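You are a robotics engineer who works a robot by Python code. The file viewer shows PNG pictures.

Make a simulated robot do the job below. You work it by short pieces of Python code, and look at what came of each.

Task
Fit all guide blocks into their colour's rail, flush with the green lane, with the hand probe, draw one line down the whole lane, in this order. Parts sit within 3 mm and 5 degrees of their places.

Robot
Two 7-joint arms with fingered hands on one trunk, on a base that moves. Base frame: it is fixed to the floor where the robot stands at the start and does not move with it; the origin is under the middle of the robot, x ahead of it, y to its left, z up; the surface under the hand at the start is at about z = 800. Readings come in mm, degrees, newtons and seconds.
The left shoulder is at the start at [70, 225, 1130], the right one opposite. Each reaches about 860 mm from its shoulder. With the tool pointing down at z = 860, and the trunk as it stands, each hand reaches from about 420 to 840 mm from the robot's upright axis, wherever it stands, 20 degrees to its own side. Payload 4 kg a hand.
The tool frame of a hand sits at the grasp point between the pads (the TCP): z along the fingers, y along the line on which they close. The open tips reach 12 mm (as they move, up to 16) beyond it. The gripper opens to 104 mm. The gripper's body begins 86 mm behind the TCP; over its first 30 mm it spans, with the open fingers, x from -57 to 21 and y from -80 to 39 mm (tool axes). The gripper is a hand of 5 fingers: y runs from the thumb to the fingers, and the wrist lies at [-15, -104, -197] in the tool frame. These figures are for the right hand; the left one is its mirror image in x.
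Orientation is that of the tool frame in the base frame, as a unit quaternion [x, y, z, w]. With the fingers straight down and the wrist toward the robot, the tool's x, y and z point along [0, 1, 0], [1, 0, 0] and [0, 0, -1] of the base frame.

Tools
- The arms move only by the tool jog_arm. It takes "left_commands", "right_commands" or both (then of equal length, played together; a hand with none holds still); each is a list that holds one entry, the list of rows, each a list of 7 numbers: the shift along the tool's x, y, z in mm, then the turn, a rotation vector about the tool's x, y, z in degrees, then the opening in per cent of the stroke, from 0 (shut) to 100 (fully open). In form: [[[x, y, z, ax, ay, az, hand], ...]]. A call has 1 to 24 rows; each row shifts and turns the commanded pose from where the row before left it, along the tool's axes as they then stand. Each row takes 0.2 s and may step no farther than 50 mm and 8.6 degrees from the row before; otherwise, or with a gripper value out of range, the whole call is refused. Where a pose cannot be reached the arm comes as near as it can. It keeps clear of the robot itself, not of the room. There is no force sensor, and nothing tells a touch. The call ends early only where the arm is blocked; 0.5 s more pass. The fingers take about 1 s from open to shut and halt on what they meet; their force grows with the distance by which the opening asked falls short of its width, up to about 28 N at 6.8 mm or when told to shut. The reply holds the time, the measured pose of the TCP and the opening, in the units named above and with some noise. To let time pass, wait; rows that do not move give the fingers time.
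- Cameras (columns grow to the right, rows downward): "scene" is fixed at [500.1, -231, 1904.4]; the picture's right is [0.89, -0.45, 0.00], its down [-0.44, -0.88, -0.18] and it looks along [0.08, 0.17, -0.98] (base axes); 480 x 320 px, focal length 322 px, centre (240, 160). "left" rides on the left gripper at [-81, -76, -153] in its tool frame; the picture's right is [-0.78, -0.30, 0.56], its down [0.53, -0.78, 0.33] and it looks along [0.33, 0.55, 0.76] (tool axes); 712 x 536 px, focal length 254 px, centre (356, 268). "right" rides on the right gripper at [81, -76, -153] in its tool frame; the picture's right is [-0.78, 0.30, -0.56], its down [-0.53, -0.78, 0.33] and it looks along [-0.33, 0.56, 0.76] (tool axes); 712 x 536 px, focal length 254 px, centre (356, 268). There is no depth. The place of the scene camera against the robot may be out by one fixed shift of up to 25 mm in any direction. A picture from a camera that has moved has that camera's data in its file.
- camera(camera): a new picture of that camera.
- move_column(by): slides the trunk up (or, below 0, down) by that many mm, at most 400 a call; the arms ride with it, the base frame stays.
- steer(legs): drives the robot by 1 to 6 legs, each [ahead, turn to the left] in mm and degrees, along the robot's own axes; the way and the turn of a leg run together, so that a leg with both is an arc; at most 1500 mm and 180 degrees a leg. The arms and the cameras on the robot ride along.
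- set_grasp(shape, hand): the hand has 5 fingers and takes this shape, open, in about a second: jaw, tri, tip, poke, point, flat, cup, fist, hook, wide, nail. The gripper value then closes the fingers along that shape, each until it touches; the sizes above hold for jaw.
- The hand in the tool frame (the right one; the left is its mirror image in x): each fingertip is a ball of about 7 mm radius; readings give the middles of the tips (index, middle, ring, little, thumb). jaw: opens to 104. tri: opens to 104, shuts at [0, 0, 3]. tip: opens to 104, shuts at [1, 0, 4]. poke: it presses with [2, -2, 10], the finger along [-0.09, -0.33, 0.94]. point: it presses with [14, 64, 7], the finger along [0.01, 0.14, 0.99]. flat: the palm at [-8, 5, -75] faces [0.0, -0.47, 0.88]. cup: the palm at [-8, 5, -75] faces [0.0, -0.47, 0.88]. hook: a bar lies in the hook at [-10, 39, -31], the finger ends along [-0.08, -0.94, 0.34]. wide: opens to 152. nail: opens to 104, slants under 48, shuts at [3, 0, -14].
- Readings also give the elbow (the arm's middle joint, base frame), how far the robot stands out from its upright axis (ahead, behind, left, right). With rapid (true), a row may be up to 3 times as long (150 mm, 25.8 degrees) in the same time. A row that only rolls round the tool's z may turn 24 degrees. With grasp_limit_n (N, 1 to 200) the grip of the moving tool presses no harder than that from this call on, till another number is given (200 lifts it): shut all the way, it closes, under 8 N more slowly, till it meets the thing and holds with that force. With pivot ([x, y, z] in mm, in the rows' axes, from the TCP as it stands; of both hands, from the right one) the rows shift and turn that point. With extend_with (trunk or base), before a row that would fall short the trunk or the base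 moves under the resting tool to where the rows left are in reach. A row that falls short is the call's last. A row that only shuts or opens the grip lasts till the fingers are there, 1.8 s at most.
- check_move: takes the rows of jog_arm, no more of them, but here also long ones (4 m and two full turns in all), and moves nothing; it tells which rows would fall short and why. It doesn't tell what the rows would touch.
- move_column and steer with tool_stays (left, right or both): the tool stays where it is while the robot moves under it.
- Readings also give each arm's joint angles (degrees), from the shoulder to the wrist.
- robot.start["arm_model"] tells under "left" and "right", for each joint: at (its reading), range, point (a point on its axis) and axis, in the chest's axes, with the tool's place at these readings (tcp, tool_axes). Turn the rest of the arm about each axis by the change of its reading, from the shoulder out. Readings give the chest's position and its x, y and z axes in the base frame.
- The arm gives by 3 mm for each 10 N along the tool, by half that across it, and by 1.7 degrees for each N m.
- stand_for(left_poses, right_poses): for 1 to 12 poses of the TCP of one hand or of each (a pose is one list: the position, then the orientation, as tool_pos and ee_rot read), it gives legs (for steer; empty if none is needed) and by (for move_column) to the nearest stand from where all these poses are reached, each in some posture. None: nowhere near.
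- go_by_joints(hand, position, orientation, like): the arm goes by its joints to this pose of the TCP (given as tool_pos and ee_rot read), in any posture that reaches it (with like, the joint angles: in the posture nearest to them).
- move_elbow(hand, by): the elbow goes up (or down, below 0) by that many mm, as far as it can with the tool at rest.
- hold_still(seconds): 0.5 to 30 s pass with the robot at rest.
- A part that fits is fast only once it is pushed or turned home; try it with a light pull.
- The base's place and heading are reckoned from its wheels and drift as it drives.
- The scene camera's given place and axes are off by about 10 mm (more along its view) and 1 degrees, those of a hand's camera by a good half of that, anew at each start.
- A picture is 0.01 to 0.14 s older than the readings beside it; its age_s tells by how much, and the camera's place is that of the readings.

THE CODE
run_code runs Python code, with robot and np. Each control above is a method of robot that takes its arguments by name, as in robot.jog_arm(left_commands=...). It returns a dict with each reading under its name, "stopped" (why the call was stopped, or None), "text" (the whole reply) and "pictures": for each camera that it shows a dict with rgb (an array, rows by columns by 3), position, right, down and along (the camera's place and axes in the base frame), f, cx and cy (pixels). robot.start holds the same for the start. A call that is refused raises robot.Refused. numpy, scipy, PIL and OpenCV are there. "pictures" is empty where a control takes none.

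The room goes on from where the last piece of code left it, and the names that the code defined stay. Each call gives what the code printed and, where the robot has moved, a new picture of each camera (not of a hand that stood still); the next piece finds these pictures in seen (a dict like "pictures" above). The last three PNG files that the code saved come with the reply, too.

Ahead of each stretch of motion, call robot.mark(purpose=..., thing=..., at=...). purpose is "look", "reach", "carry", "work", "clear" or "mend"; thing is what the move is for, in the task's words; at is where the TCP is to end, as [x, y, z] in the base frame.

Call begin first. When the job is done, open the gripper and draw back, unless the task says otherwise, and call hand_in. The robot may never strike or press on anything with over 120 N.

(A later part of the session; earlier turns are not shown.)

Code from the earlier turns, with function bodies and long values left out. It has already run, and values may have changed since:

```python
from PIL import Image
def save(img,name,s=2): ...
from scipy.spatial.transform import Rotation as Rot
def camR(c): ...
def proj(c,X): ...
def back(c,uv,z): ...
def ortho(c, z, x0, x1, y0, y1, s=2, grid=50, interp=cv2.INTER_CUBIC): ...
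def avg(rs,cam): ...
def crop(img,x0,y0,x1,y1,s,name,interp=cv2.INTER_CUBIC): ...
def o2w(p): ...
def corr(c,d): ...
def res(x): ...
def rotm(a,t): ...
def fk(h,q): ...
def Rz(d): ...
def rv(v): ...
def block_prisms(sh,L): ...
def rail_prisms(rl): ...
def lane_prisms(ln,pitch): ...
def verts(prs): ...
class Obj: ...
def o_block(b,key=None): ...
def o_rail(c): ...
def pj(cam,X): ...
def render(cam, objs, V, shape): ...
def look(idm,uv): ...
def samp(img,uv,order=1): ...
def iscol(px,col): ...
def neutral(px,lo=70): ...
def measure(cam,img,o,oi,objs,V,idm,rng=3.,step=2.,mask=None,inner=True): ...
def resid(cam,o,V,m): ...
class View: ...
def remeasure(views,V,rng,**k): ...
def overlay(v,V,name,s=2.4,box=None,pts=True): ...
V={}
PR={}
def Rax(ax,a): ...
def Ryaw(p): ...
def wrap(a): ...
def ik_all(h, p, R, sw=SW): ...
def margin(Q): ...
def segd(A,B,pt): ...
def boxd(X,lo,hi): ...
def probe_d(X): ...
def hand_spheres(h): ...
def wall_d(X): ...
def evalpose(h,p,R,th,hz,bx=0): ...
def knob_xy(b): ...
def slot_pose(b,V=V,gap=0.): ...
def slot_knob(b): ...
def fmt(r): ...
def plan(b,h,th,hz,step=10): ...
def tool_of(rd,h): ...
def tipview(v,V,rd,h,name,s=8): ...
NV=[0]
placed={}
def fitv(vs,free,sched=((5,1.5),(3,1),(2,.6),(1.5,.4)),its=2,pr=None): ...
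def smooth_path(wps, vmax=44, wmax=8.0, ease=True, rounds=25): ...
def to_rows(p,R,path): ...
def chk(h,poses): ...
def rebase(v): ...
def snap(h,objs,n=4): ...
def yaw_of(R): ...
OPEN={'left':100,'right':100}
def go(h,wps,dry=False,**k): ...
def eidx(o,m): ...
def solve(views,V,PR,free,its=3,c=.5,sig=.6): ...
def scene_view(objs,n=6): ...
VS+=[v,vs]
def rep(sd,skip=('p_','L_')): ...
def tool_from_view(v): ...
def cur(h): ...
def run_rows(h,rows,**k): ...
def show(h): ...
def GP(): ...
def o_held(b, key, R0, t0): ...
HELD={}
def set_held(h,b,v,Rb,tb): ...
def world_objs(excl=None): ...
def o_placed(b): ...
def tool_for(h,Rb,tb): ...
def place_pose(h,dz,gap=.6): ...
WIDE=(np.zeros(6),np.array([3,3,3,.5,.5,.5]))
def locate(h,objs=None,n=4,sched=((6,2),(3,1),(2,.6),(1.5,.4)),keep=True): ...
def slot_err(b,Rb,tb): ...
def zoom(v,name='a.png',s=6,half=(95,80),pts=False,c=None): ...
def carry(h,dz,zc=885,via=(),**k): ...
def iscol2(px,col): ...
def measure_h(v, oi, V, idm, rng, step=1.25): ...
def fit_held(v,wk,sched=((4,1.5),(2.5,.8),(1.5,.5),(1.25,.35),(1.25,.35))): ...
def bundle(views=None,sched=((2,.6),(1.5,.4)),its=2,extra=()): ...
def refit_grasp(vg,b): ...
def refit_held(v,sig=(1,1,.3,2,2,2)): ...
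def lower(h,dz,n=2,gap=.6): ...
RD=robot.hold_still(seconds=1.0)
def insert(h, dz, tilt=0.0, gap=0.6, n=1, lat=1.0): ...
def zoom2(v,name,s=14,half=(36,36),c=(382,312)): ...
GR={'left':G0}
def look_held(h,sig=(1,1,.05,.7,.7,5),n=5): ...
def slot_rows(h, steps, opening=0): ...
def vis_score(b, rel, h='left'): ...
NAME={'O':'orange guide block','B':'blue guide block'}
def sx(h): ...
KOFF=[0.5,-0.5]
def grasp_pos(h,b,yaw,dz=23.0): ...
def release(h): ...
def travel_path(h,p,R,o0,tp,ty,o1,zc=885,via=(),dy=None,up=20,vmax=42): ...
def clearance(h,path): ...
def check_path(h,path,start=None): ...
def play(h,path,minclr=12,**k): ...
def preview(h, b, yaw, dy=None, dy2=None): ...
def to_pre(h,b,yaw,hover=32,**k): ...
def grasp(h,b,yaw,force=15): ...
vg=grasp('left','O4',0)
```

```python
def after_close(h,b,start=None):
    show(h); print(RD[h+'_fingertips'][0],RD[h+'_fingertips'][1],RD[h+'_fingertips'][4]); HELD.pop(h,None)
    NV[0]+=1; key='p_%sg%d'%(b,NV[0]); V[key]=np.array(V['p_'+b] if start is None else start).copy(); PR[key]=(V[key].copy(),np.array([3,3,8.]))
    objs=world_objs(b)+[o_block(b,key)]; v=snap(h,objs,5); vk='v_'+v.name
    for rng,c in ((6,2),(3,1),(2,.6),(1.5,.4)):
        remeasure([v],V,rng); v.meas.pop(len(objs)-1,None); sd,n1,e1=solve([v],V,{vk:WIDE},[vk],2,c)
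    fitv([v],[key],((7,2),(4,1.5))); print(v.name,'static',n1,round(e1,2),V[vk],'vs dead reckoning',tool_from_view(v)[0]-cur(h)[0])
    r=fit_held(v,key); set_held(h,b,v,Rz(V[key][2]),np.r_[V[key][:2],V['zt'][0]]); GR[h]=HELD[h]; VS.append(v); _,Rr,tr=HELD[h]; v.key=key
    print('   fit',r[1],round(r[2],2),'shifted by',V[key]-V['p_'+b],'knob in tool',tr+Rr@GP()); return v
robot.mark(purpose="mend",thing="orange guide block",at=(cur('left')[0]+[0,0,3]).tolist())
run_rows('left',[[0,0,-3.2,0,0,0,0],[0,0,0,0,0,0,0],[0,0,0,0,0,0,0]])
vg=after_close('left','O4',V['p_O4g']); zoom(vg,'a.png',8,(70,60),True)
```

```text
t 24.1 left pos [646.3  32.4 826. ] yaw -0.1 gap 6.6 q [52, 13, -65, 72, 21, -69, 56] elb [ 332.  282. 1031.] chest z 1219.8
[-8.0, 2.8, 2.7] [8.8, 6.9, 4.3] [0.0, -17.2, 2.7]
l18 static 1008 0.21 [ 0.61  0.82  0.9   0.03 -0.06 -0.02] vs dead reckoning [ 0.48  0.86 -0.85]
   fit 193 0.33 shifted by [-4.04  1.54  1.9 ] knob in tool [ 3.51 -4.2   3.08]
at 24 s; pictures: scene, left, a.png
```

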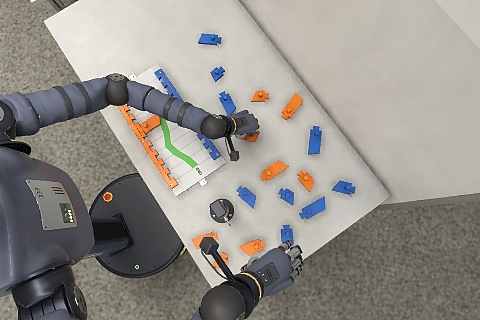

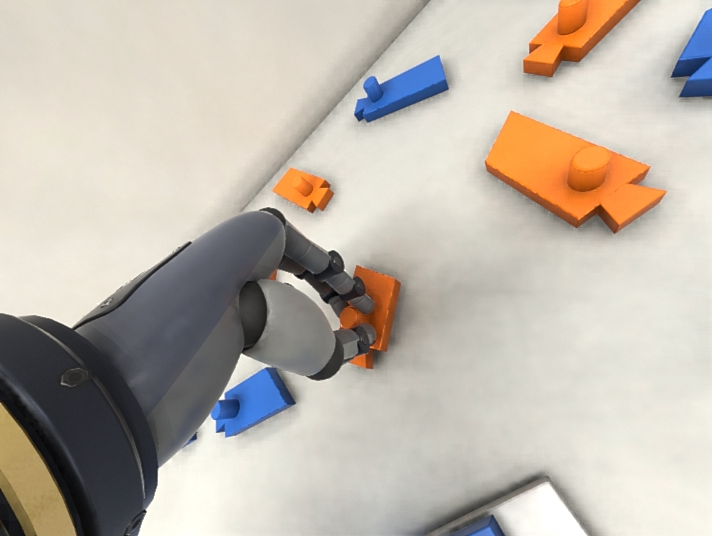

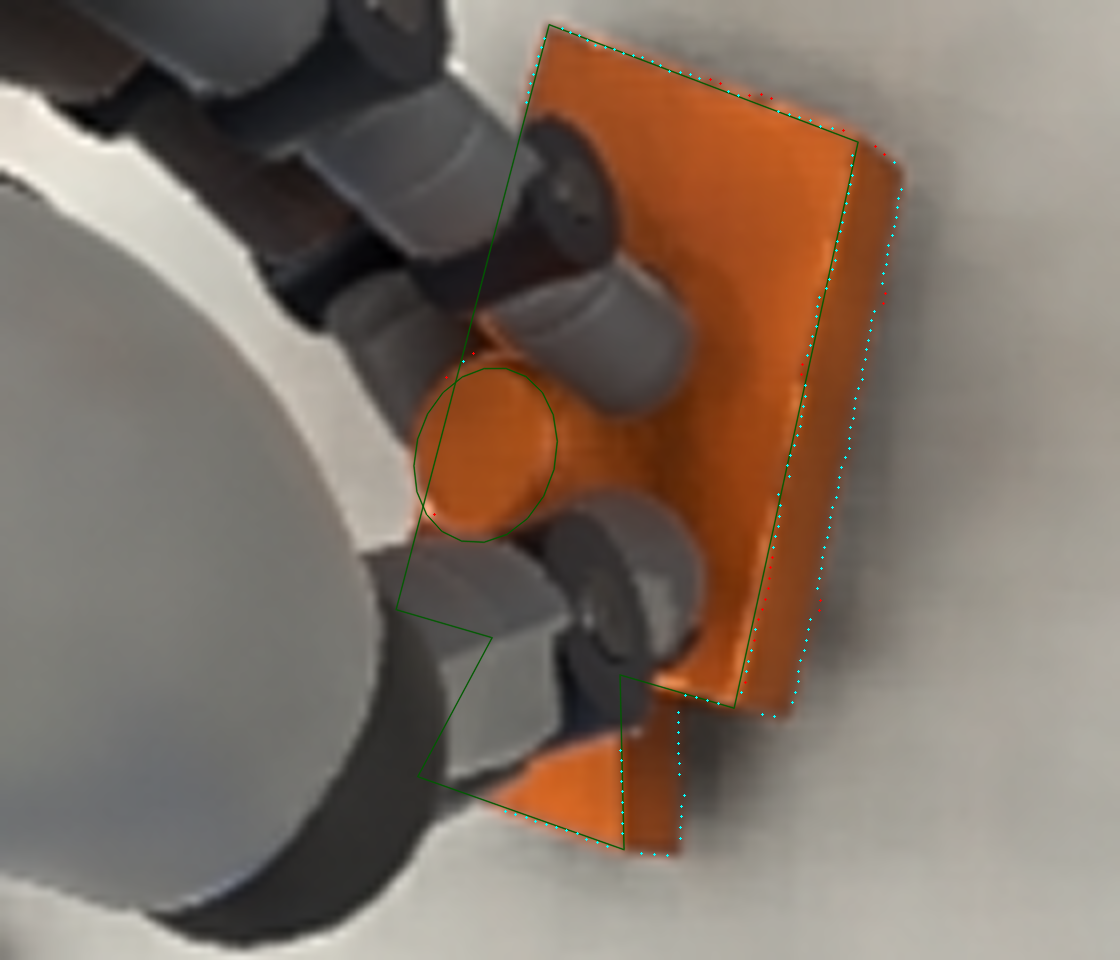

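```python
v1,v2=VS[-2],VS[-1]; out=[]
for w,key in ((v1,'p_O4g'),(v2,v2.key)):
    R0,t0=Rz(V[key][2]),np.r_[V[key][:2],V['zt'][0]]; V['wt']=np.zeros(6); PR['wt']=(np.zeros(6),np.array([4,4,4,3,3,3.]))
    keep=w.objs[-1]; w.objs[-1]=o_held('O4','wt',R0,t0); r=fit_held(w,'wt'); print(V['wt'],r[0]['wt'],r[1:])
    _,Rb,tb=w.objs[-1].fn(V); p,R=tool_from_view(w); print('  knob in tool',(tb+Rb@GP()-p)@R); out.append((V['wt'].copy(),Rb,tb)); w.objs[-1]=keep
```

```text
[ 0.14  0.18 -0.66  0.4  -0.68 -0.17] [0.13 0.16 0.3  0.36 0.41 0.25] (186, np.float64(0.23482984001711474))
  knob in tool [ 1.97 -4.66  1.37]
[-0.48 -0.84  1.5   1.19  0.24  0.56] [0.1  0.19 0.31 0.42 0.38 0.25] (195, np.float64(0.18999848547804088))
  knob in tool [ 2.67 -4.68  1.58]
at 24 s; pictures: none, as the robot has not moved
```

```python
V['wt']=out[1][0]-out[0][0]; _,Rb,tb=o_held('O4','wt',Rz(V[v2.key][2]),np.r_[V[v2.key][:2],V['zt'][0]]).fn(V)
set_held('left','O4',v2,Rb,tb); GR['left']=HELD['left']; VS.remove(v2); VS.remove(v1)
def grasp_pos(h,b,yaw,dz=25.5):
    return np.r_[knob_xy(b),V['zt'][0]+dz]-Ryaw(yaw)@[KOFF[0]*sx(h),KOFF[1],0]
def carry(h,dz=17,dy=None,via=(),zc=888,dry=False,**k):
    p,R=cur(h); tp,tR=place_pose(h,dz)
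    path=travel_path(h,p,R,0,tp,yaw_of(tR),0,zc=zc,via=via,dy=dy,up=22,vmax=40)
    E=Rot.from_matrix(tR@path[-1][1].T).as_rotvec(); n=len(path)
    path=[(q,Rot.from_rotvec(E*(i+1)/n).as_matrix()@Q,0) for i,(q,Q,o) in enumerate(path)]
    if dry: print(n,check_path(h,path),clearance(h,path)); return
    robot.mark(purpose="carry",thing=NAME[HELD[h][0][0]],at=place_pose(h,0)[0].tolist()); play(h,path,**k)
    return look_held(h)
v=carry('left'); zoom(v,'a.png',8,(70,60),True)
```

```text
12 rows, clearance probe/wall (119, 194)
t 27.0 left pos [344.1 185.3 852. ] yaw 45.3 gap 5.7 q [65, 40, -109, 137, 30, -114, 146] elb [ 308.  424. 1104.] chest z 1220.3
l19 static 1844 0.18 [-1.09  1.03 -0.03 -0.05  0.02  0.05] vs dead reckoning [-1.19  3.36  0.93]
   held 174 0.36 moved in hand [ 0.28  0.66 -0.    0.55  1.13 -1.67] sd [0.14 0.08 0.05 0.39 0.43 0.24]
   vs slot: along -0.68 across 4.86 up 18.22 | roll 0.68 pitch 1.03 yaw -1.84
at 27 s; pictures: scene, left, a.png
```

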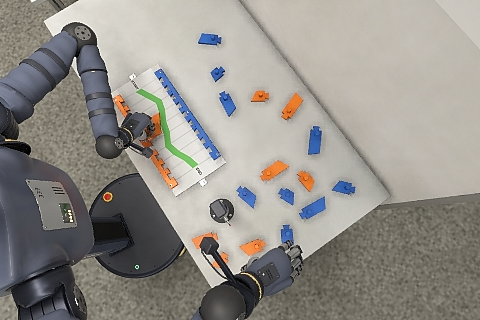

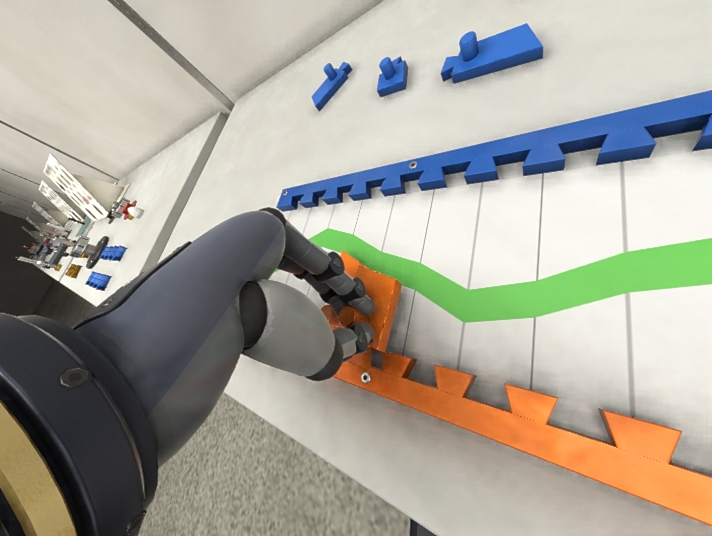

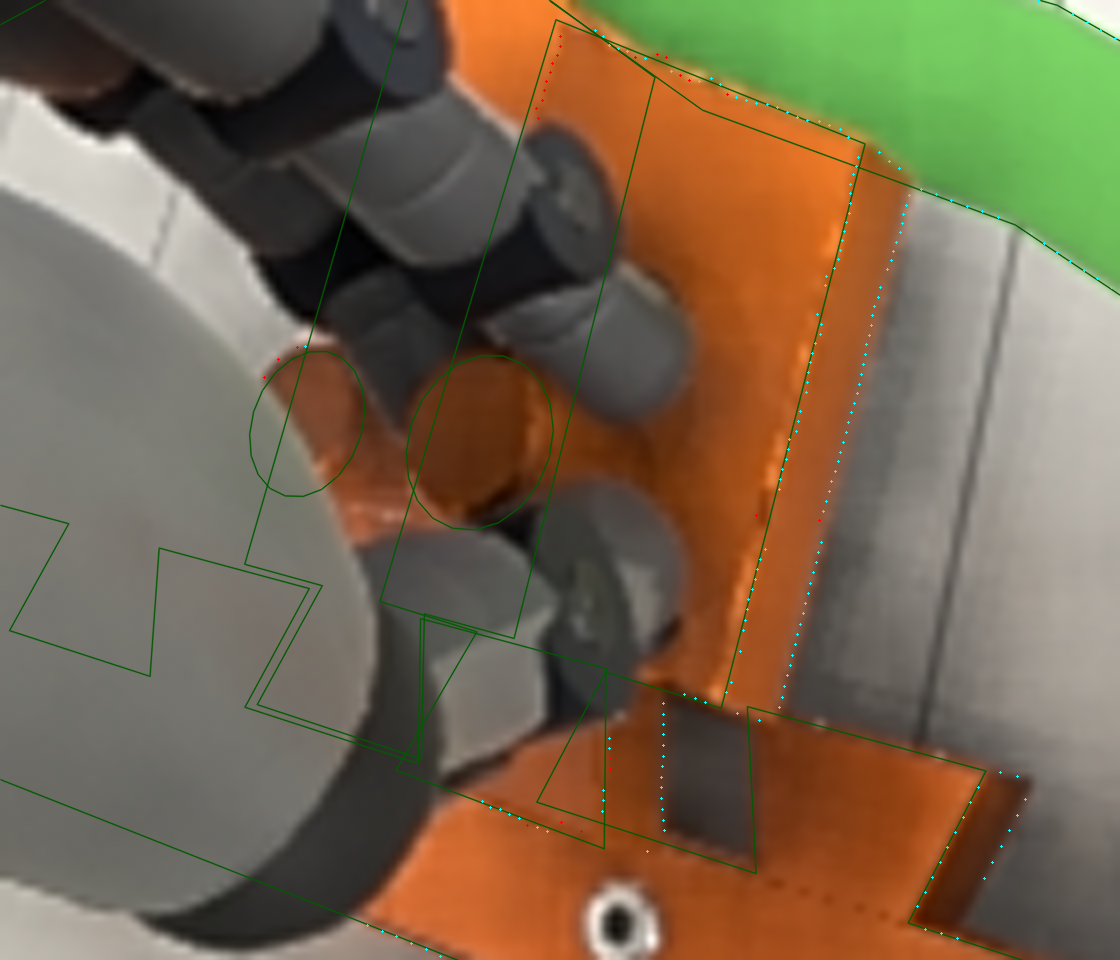

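```python
def lower(h,dz=13.3,tilt=.6,gap=.6):
    p,R=cur(h); b,Rr,tr=HELD[h]; Rb=R@Rr; o,a=slot_pose(b,V,gap); A=Rz(a)
    w=Rot.from_matrix(A.T@Rb).as_rotvec(); Rb2=A@Rot.from_rotvec(w*[1-tilt,1-tilt,0]).as_matrix(); ref=np.array([-6.,0,0])
    tp,tR=tool_for(h,Rb2,o+A@ref+[0,0,dz]-Rb2@ref); w=Rot.from_matrix(R.T@tR).as_rotvec()
    n=max(2,int(np.ceil(np.degrees(np.linalg.norm(w))/6))+1); path=[]
    for i in range(1,n+1):
        u=i/n; u2=min(1,i/(n-1)); path.append((p+(tp-p)*[u2,u2,u],R@Rot.from_rotvec(w*u2).as_matrix(),0))
    run_rows(h,to_rows(p,R,path)); show(h); return look_held(h)
def zoomd(v,name='a.png',s=9,half=(48,48)):
    _,R,t=v.objs[-1].fn(V); c=pj(v.cam(V),t+R@[8,0,5]).astype(int); zoom2(v,name,s,half,c)
v=lower('left'); zoomd(v)
```

```text
t 27.8 left pos [344.4 179.6 846.2] yaw 47.3 gap 6.1 q [64, 38, -108, 135, 30, -115, 148] elb [ 310.  415. 1095.] chest z 1220.2
l20 static 1851 0.17 [-1.19  0.1   0.37 -0.09  0.02  0.  ] vs dead reckoning [-0.85 -3.02 -0.9 ]
   held 187 0.4 moved in hand [-0.61 -0.23 -0.01  1.29  1.55 -0.96] sd [0.13 0.08 0.05 0.36 0.4  0.21]
   vs slot: along -2.08 across -2.43 up 12.52 | roll 1.21 pitch 0.93 yaw -0.93
at 28 s; pictures: scene, left, a.png
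```

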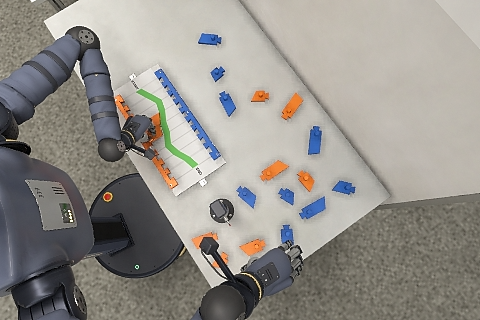

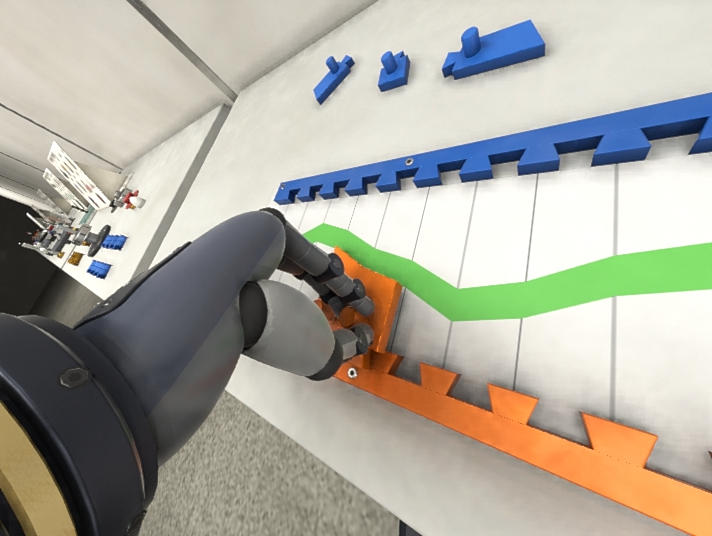

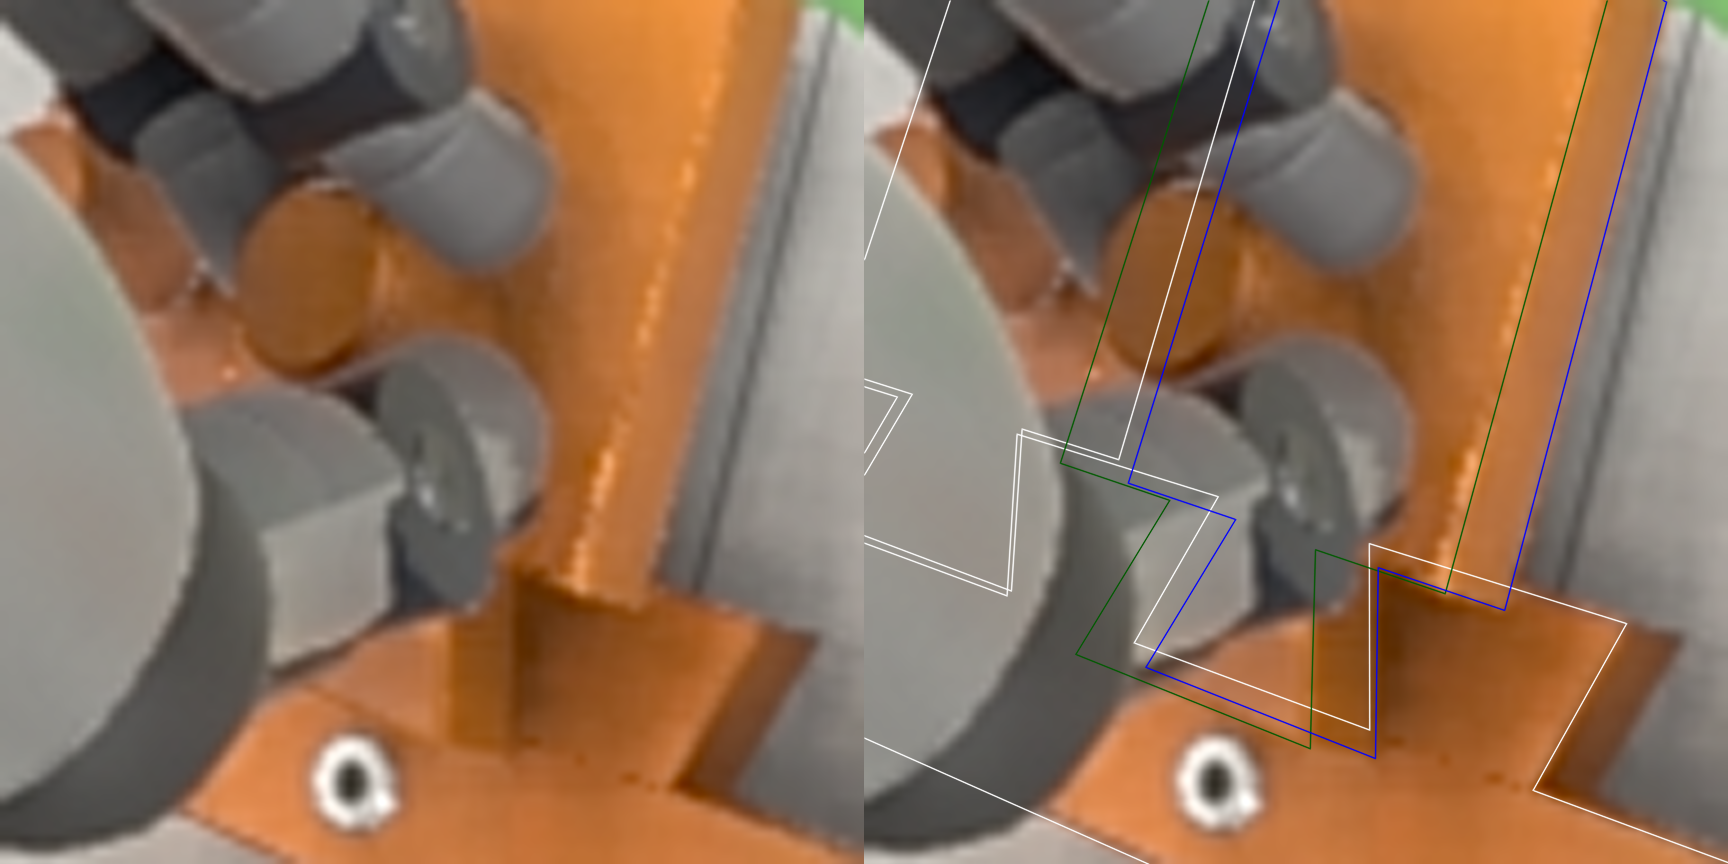

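```python
v=lower('left',13.3,tilt=.3); zoomd(v)
```

```text
t 28.4 left pos [345.2 181.1 846.9] yaw 48.3 gap 6.1 q [64, 38, -108, 135, 30, -115, 148] elb [ 309.  413. 1097.] chest z 1220.2
l21 static 1834 0.17 [-0.38  0.31  0.09  0.   -0.01 -0.  ] vs dead reckoning [-0.11 -1.11 -0.16]
   held 178 0.38 moved in hand [ 0.14 -0.02 -0.01  1.17  1.47  0.03] sd [0.13 0.08 0.05 0.38 0.41 0.21]
   vs slot: along -0.06 across -1.15 up 12.99 | roll 0.83 pitch 0.46 yaw 0.06
at 28 s; pictures: scene, a.png
```

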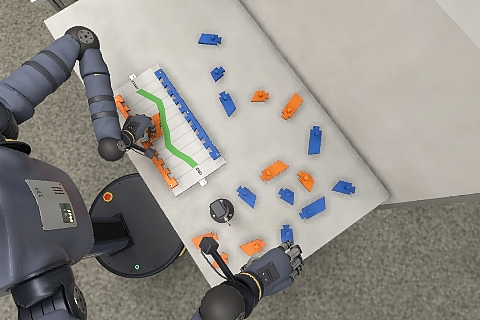

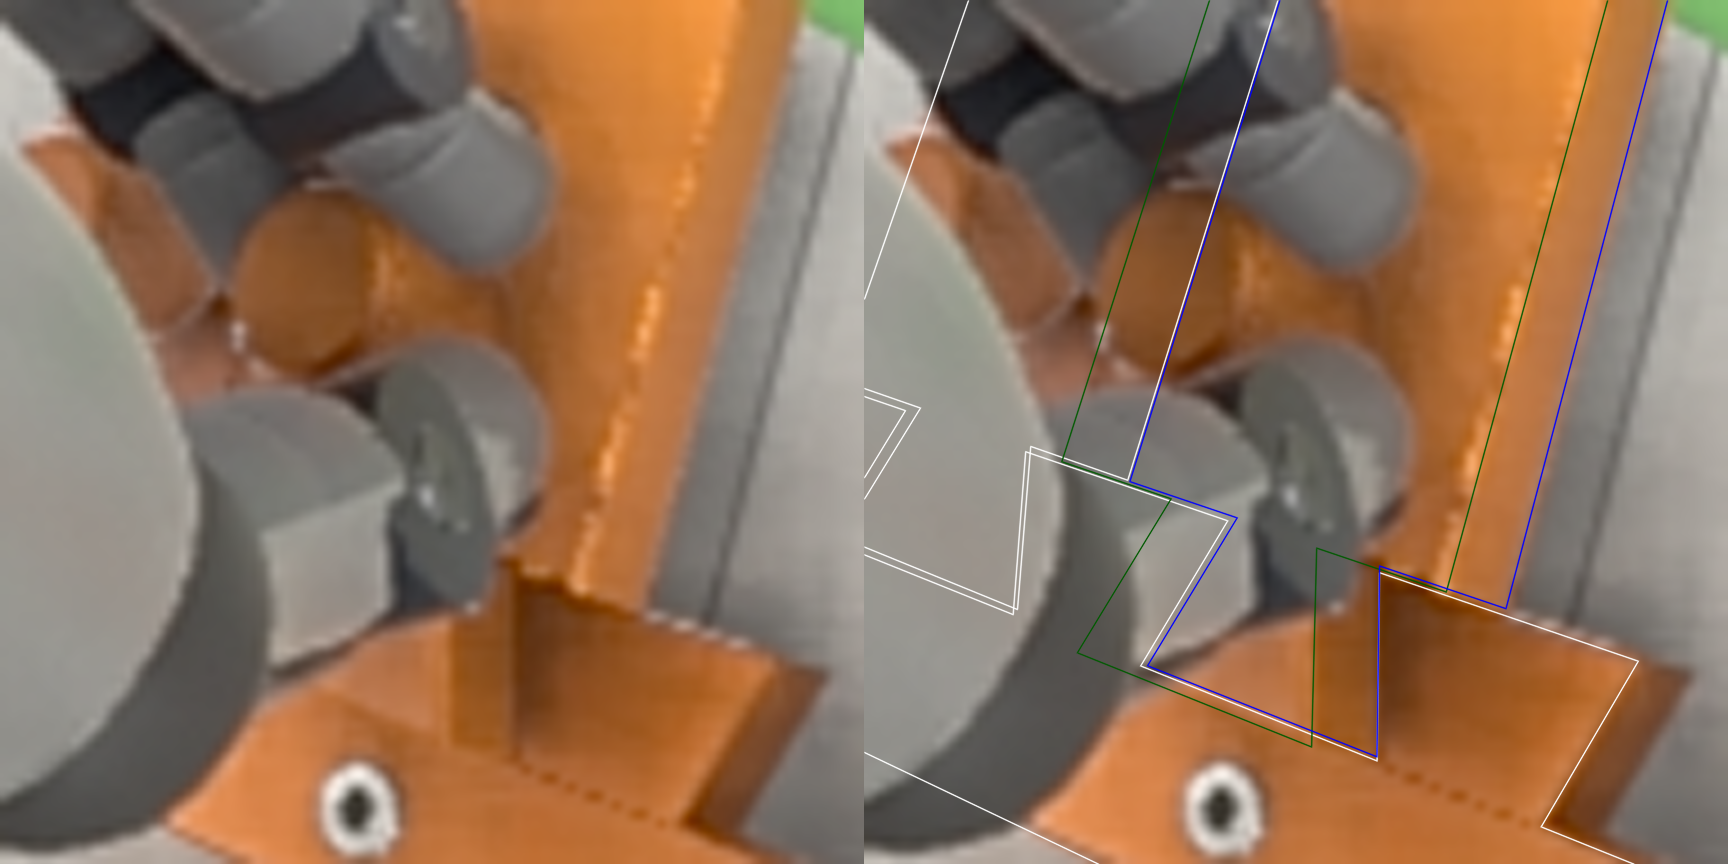

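```python
slot_rows('left',[(0.05,0.75,-0.3),(0,0,-1.5),(0,0,-2.5)])
v=look_held('left'); zoomd(v)
```

```text
t 29.5 left pos [346.4 180.4 844.5] yaw 48.2 gap 6.6 q [63, 38, -108, 135, 30, -115, 148] elb [ 308.  415. 1096.] chest z 1220.3
l22 static 1856 0.16 [-0.98  0.41  0.08 -0.07 -0.01  0.06] vs dead reckoning [ 0.65 -1.39  1.86]
   held 171 0.35 moved in hand [-0.31  0.35 -0.    1.33  1.45 -2.39] sd [0.16 0.08 0.05 0.37 0.53 0.29]
   vs slot: along 0.21 across -0.79 up 10.56 | roll 0.88 pitch 0.44 yaw -2.41
at 29 s; pictures: scene, a.png
```

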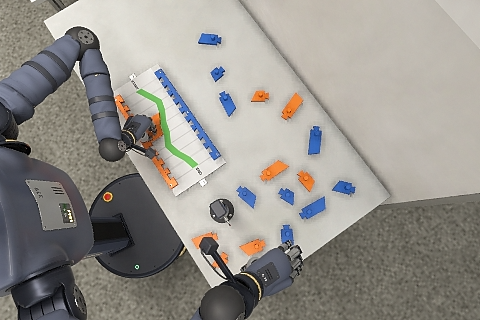

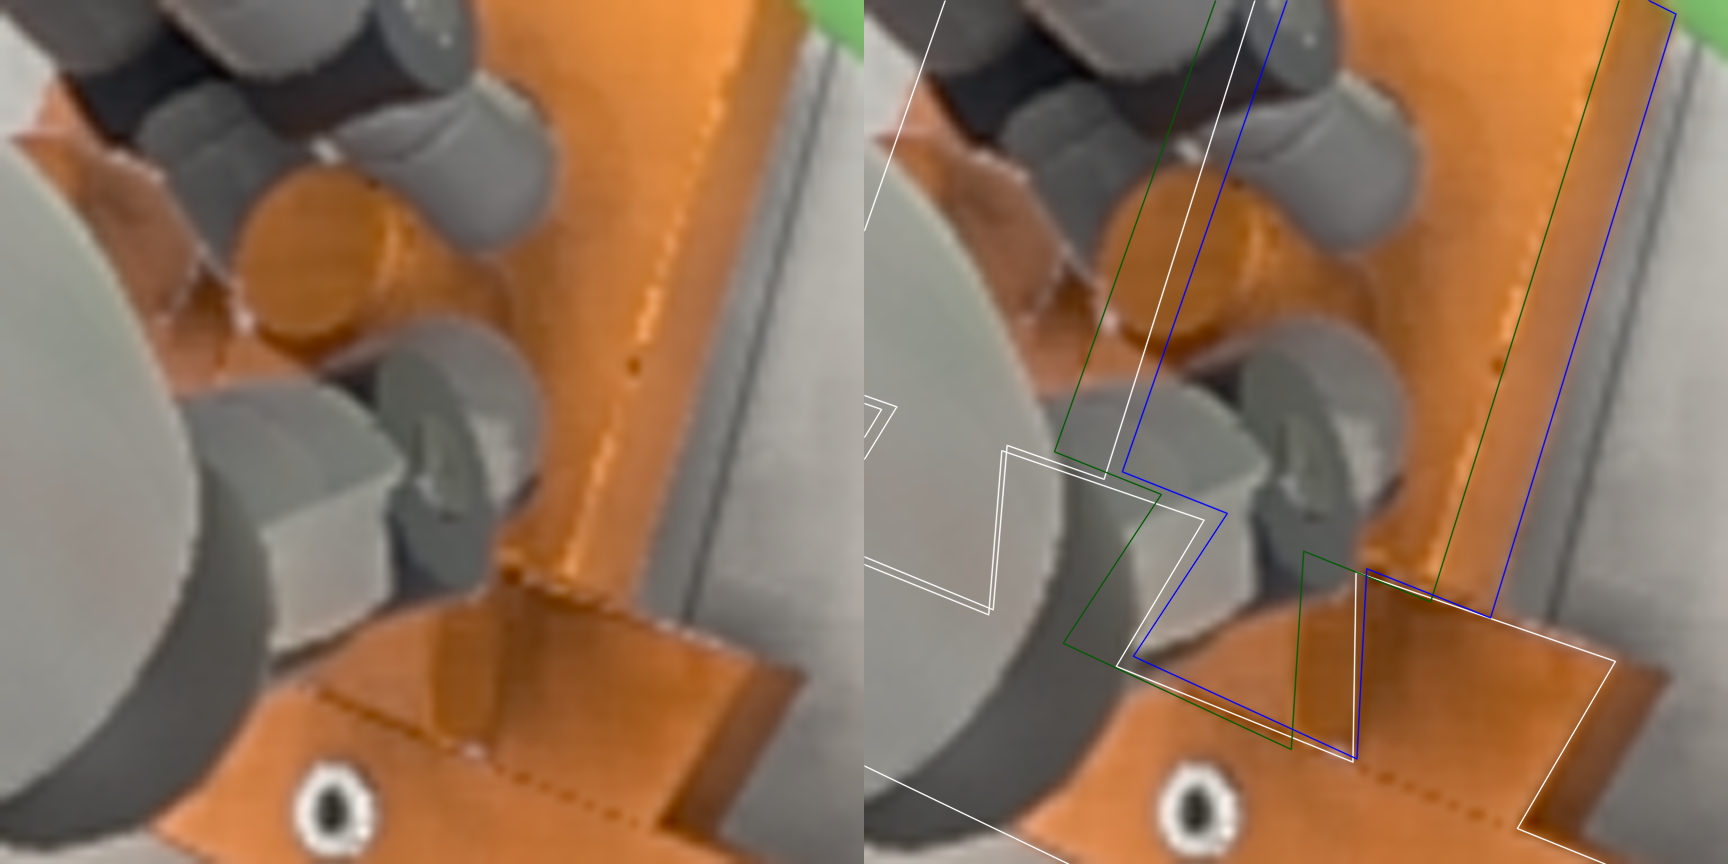

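```python
p,R=cur('left'); ch=np.array(RD['chest position']); q0=np.array(RD['left_joint angles'])
for hz in (0,60,120):
    Q,E,_=ik_all('left',p-ch-[0,0,hz],R); 
    for q,e in zip(Q,E):
        if margin(q).min()>-3 and abs(q-q0).max()<60 and q[5]<0: print(hz,q.round(0),(e+ch+[0,0,hz]).round(0),margin(q).min().round(0))
a=crop(VS[-2].img,320,250,420,385,7,'a.png'); b=crop(VS[-1].img,320,250,420,385,7,'a.png'); Image.fromarray(np.hstack([a,b])).save('a.png')
```

```text
0 [  90.   24. -135.  135.   46.  -97.  171.] [ 376.  348. 1204.] 1.0
0 [  85.   28. -131.  135.   43. -101.  167.] [ 366.  367. 1183.] 5.0
0 [  80.   31. -126.  135.   40. -105.  163.] [ 354.  383. 1161.] 9.0
0 [  75.   34. -120.  135.   37. -109.  158.] [ 340.  397. 1138.] 6.0
0 [  69.   37. -114.  135.   33. -112.  153.] [ 324.  408. 1115.] 3.0
0 [  63.   39. -108.  135.   29. -115.  148.] [ 307.  416. 1092.] 0.0
0 [  56.   40. -101.  135.   25. -117.  142.] [ 288.  422. 1069.] -2.0
60 [  82.   22. -139.  126.   39.  -94.  172.] [ 375.  337. 1220.] -0.0
60 [  78.   26. -134.  126.   36.  -98.  168.] [ 363.  357. 1202.] 4.0
60 [  73.   29. -129.  126.   33. -101.  163.] [ 349.  374. 1183.] 9.0
60 [  68.   33. -124.  126.   29. -104.  158.] [ 333.  388. 1164.] 11.0
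60 [  63.   35. -118.  126.   26. -106.  153.] [ 315.  400. 1145.] 9.0
60 [  57.   37. -111.  126.   22. -108.  148.] [ 296.  410. 1126.] 7.0
60 [  51.   39. -104.  126.   17. -110.  143.] [ 275.  417. 1106.] 5.0
60 [  44.   40.  -97.  126.   13. -112.  137.] [ 254.  421. 1088.] 3.0
60 [  37.   40.  -90.  126.    8. -113.  131.] [ 231.  422. 1070.] 2.0
60 [  31.   40.  -82.  126.    4. -113.  125.] [ 208.  421. 1053.] 2.0
60 [  24.   39.  -75.  126.   -1. -113.  119.] [ 184.  416. 1036.] 2.0
60 [  18.   37.  -68.  126.   -6. -113.  113.] [ 161.  409. 1021.] 2.0
60 [  12.   35.  -62.  126.  -11. -112.  107.] [ 137.  399. 1008.] 3.0
60 [   7.   32.  -56.  126.  -15. -111.  101.] [114. 387. 996.] 4.0
120 [  74.   20. -141.  116.   34.  -91.  172.] [ 368.  326. 1237.] -0.0
120 [  70.   24. -136.  116.   31.  -93.  168.] [ 355.  345. 1223.] 4.0
120 [  66.   27. -131.  116.   27.  -96.  163.] [ 340.  362. 1207.] 9.0
120 [  62.   30. -125.  116.   24.  -98.  159.] [ 323.  377. 1191.] 13.0
120 [  57.   33. -119.  116.   20. -100.  154.] [ 305.  389. 1175.] 15.0
120 [  52.   35. -113.  116.   16. -102.  149.] [ 285.  399. 1160.] 13.0
120 [  46.   37. -106.  116.   12. -103.  143.] [ 264.  407. 1144.] 12.0
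120 [  40.   38.  -99.  116.    8. -104.  138.] [ 242.  411. 1128.] 11.0
120 [  33.   38.  -92.  116.    4. -104.  133.] [ 219.  413. 1114.] 11.0
120 [  27.   38.  -85.  116.   -0. -105.  127.] [ 196.  413. 1099.] 10.0
120 [  21.   37.  -77.  116.   -5. -104.  122.] [ 172.  409. 1086.] 11.0
120 [  15.   36.  -71.  116.   -9. -104.  117.] [ 149.  403. 1074.] 11.0
120 [   9.   34.  -64.  116.  -13. -103.  111.] [ 125.  395. 1062.] 12.0
120 [   4.   32.  -58.  116.  -17. -101.  106.] [ 103.  384. 1052.] 14.0
at 29 s; pictures: a.png
```

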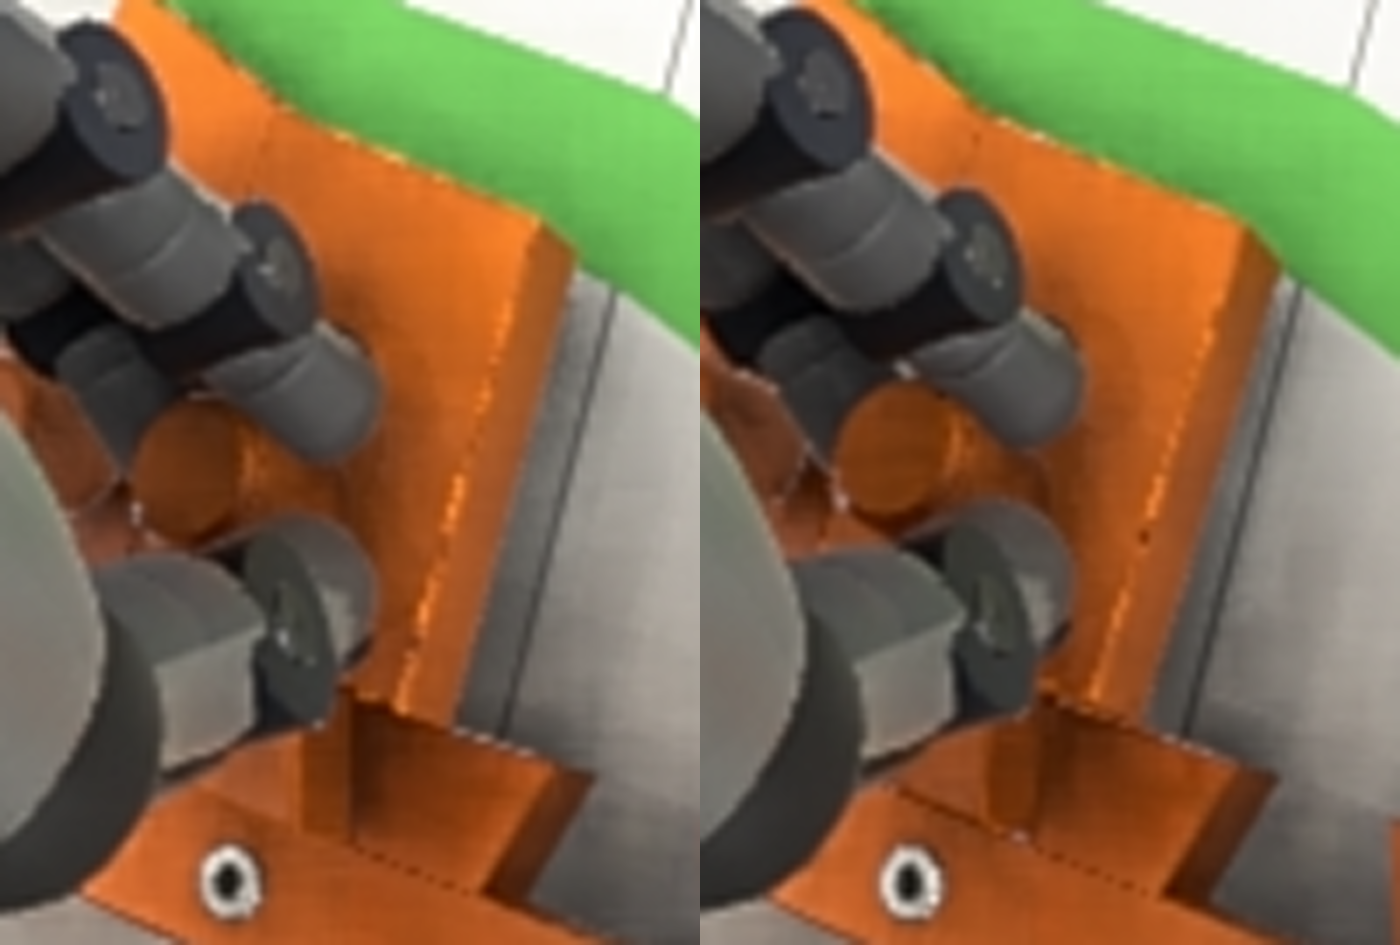

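```python
HELD['left']=(lambda w:('O4',)+(lambda p,R,Rb,tb:(R.T@Rb,(tb-p)@R))(*tool_from_view(w),*w.objs[-1].fn(V)[1:]))(VS[-2])
robot.mark(purpose="mend",thing="orange guide block",at=(cur('left')[0]+[0,0,6]).tolist())
slot_rows('left',[(0,0,8)])
RD=robot.move_elbow(hand='left',by=60); show('left')
v=look_held('left',(1,1,.05,1.5,1.5,5)); zoom(v,'a.png',8,(70,60),True)
```

```text
t 30.2 left pos [345.3 181.  848.6] yaw 48.2 gap 6.1 q [64, 38, -108, 135, 30, -115, 149] elb [ 310.  417. 1096.] chest z 1221.3
t 31.3 left pos [345.2 180.9 848.6] yaw 48.3 gap 4.5 q [80, 32, -125, 135, 40, -106, 162] elb [ 353.  388. 1160.] chest z 1222.5
l23 static 1836 0.17 [-0.07  0.85  0.61 -0.02 -0.02 -0.01] vs dead reckoning [-0.14  1.   -3.33]
   held 163 0.39 moved in hand [ 0.79  1.3  -0.   -0.02  0.31  8.83] sd [0.18 0.1  0.05 0.47 0.57 0.29]
   vs slot: along 1.99 across -2.48 up 14.95 | roll -0.47 pitch -0.63 yaw 8.84
at 31 s; pictures: scene, left, a.png
```

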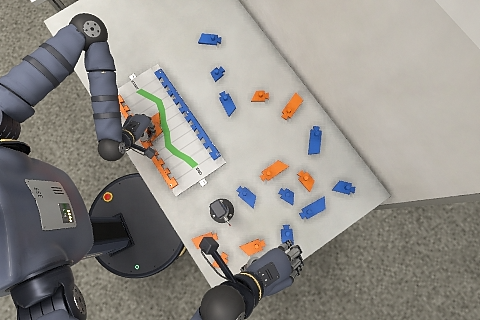

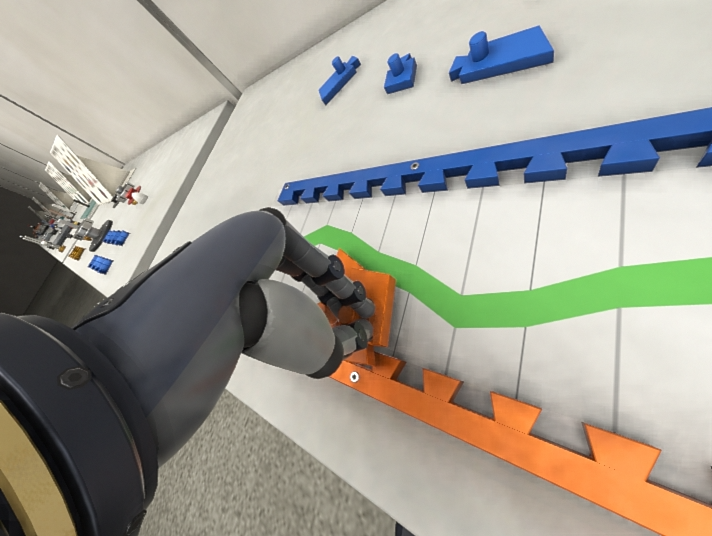

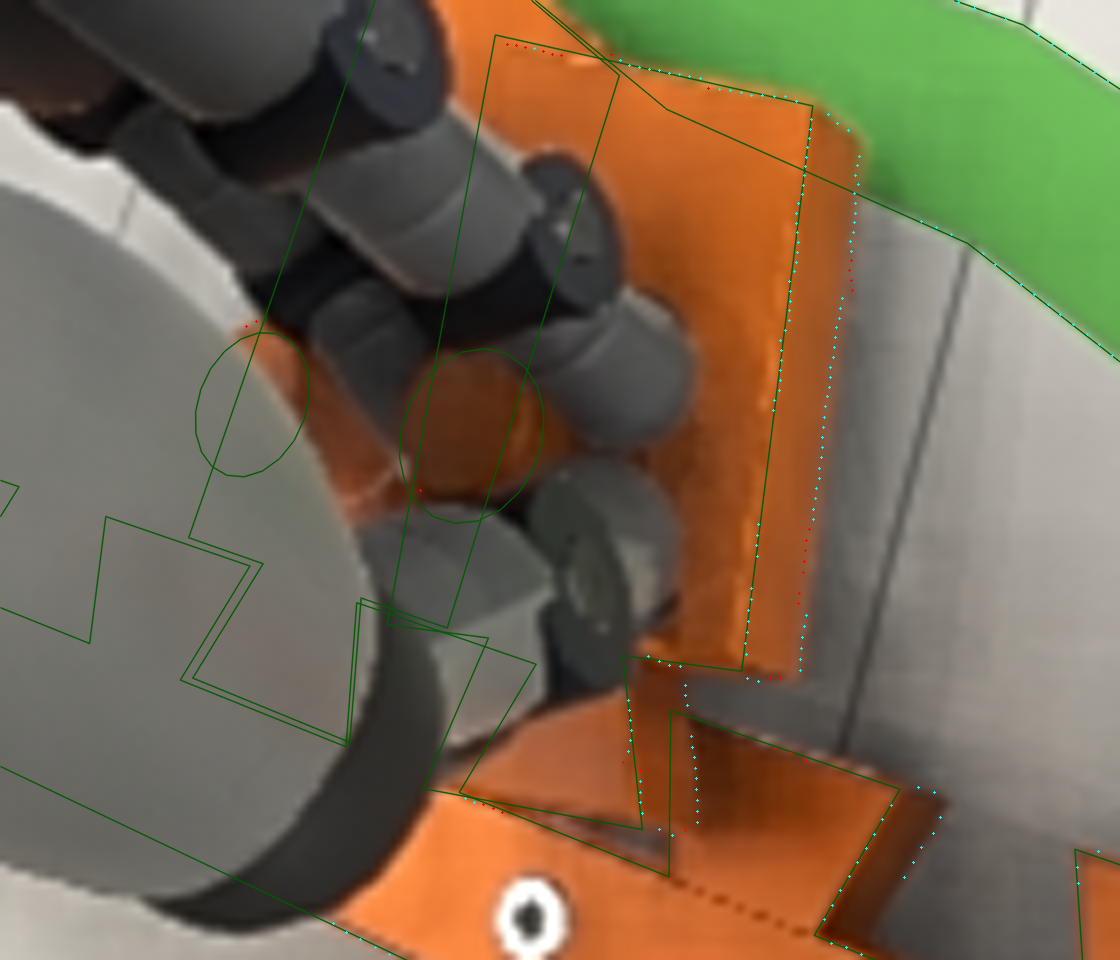

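```python
def free_fit(w,sig=(3,3,3,4,4,4.)):
    b=w.objs[-1].name; _,R0,t0=w.objs[-1].fn(V); keep=w.objs[-1]; km=dict(w.meas); V['wt']=np.zeros(6); PR['wt']=(np.zeros(6),np.array(sig,float))
    w.objs[-1]=o_held(b,'wt',R0,t0); r=fit_held(w,'wt'); _,Rb,tb=w.objs[-1].fn(V); p,R=tool_from_view(w)
    print(w.name,'free',V['wt'],'sd',r[0]['wt'],r[1],round(r[2],2),'knob in tool',(tb+Rb@GP()-p)@R); slot_err(b,Rb,tb); w.objs[-1]=keep; w.meas=km
for w in VS[-5:]: free_fit(w)
```

```text
l19 free [ 0.74  0.08 -0.05 -0.04  2.35  1.14] sd [0.19 0.28 0.49 0.43 0.63 0.36] 176 0.32 knob in tool [ 2.28 -3.58  1.  ]
   vs slot: along -0.77 across 4.61 up 18.83 | roll 0.92 pitch 3.37 yaw -0.71
l20 free [ 0.4   0.28 -0.58  0.48  1.42  0.49] sd [0.19 0.24 0.42 0.39 0.64 0.34] 190 0.31 knob in tool [ 2.95 -4.27  1.5 ]
   vs slot: along -2.12 across -2.11 up 12.32 | roll 1.87 pitch 2.28 yaw -0.45
l21 free [ 0.7   0.12 -0.22  0.33  2.27  0.98] sd [0.2  0.26 0.46 0.42 0.69 0.37] 176 0.29 knob in tool [ 2.49 -4.1   1.18]
   vs slot: along -0.12 across -1.17 up 13.39 | roll 1.47 pitch 2.66 yaw 1.04
l22 free [ 1.76  0.67 -0.98  0.17  5.24  2.43] sd [0.25 0.35 0.62 0.41 0.78 0.43] 162 0.36 knob in tool [ 2.56 -2.95  1.96]
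   vs slot: along 0.24 across -0.76 up 11.08 | roll 1.67 pitch 5.64 yaw -0.01
l23 free [ 0.32  0.81 -1.15 -0.47  0.49  0.13] sd [0.21 0.36 0.65 0.49 0.8  0.46] 162 0.38 knob in tool [ 3.53 -2.37  2.1 ]
   vs slot: along 2.23 across -1.90 up 13.96 | roll -0.82 pitch -0.05 yaw 8.98
at 31 s; pictures: none, as the robot has not moved
```

```python
SIGH=(1.5,1.5,.25,2,2.5,6)
_look=look_held
def look_held(h,sig=None,n=6): return _look(h,sig or SIGH,n)
v=look_held('left')
def target(h,dz,tilt=.7,gap=.6,off=(0,0),yawoff=0):
    p,R=cur(h); b,Rr,tr=HELD[h]; Rb=R@Rr; o,a=slot_pose(b,V,gap); A=Rz(a)
    w=Rot.from_matrix(A.T@Rb).as_rotvec(); Rb2=A@Rot.from_rotvec(w*[1-tilt,1-tilt,0]+[0,0,np.radians(yawoff)]).as_matrix(); ref=np.array([-6.,0,0])
    return tool_for(h,Rb2,o+A@(ref+[off[0],off[1],dz])-Rb2@ref)
def lower(h,dz=13.3,top=4.,**k):
    p,R=cur(h); tp,tR=target(h,dz,**k); w=Rot.from_matrix(R.T@tR).as_rotvec(); n=int(np.ceil(np.degrees(np.linalg.norm(w))/7+1e-6))
    path=[(p+(tp+[0,0,top]-p)*i/n,R@Rot.from_rotvec(w*i/n).as_matrix(),OPEN[h]) for i in range(1,n+1)]+[(tp+[0,0,top/2],tR,OPEN[h]),(tp,tR,OPEN[h])]
    run_rows(h,to_rows(p,R,path)); show(h); return look_held(h)
robot.mark(purpose="carry",thing="orange guide block",at=place_pose('left',0)[0].tolist())
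v=lower('left',14,top=3); zoomd(v)
```

```text
l24 static 1842 0.16 [-0.06  0.84  0.61 -0.02 -0.02 -0.01] vs dead reckoning [ 0.   -0.    0.01]
   held 161 0.35 moved in hand [ 0.4   0.21 -0.1   0.07  1.44  0.49] sd [0.22 0.16 0.22 0.48 0.64 0.32]
   vs slot: along 2.02 across -2.49 up 15.20 | roll -0.47 pitch 0.54 yaw 9.33
t 32.6 left pos [345.4 180.6 849.5] yaw 38.8 gap 2.1 q [80, 34, -127, 138, 32, -104, 154] elb [ 347.  399. 1160.] chest z 1223.0
l25 static 1773 0.18 [-1.74  0.05  0.07  0.01 -0.03  0.  ] vs dead reckoning [ 0.48 -0.3   1.23]
   held 24 1.14 moved in hand [ 0.95 -0.08 -0.03 -1.92  4.1   2.98] sd [0.37 0.3  0.25 1.42 0.96 0.55]
   vs slot: along 0.32 across -2.06 up 16.19 | roll -2.00 pitch 3.23 yaw 2.96
at 33 s; pictures: scene, left, a.png
```

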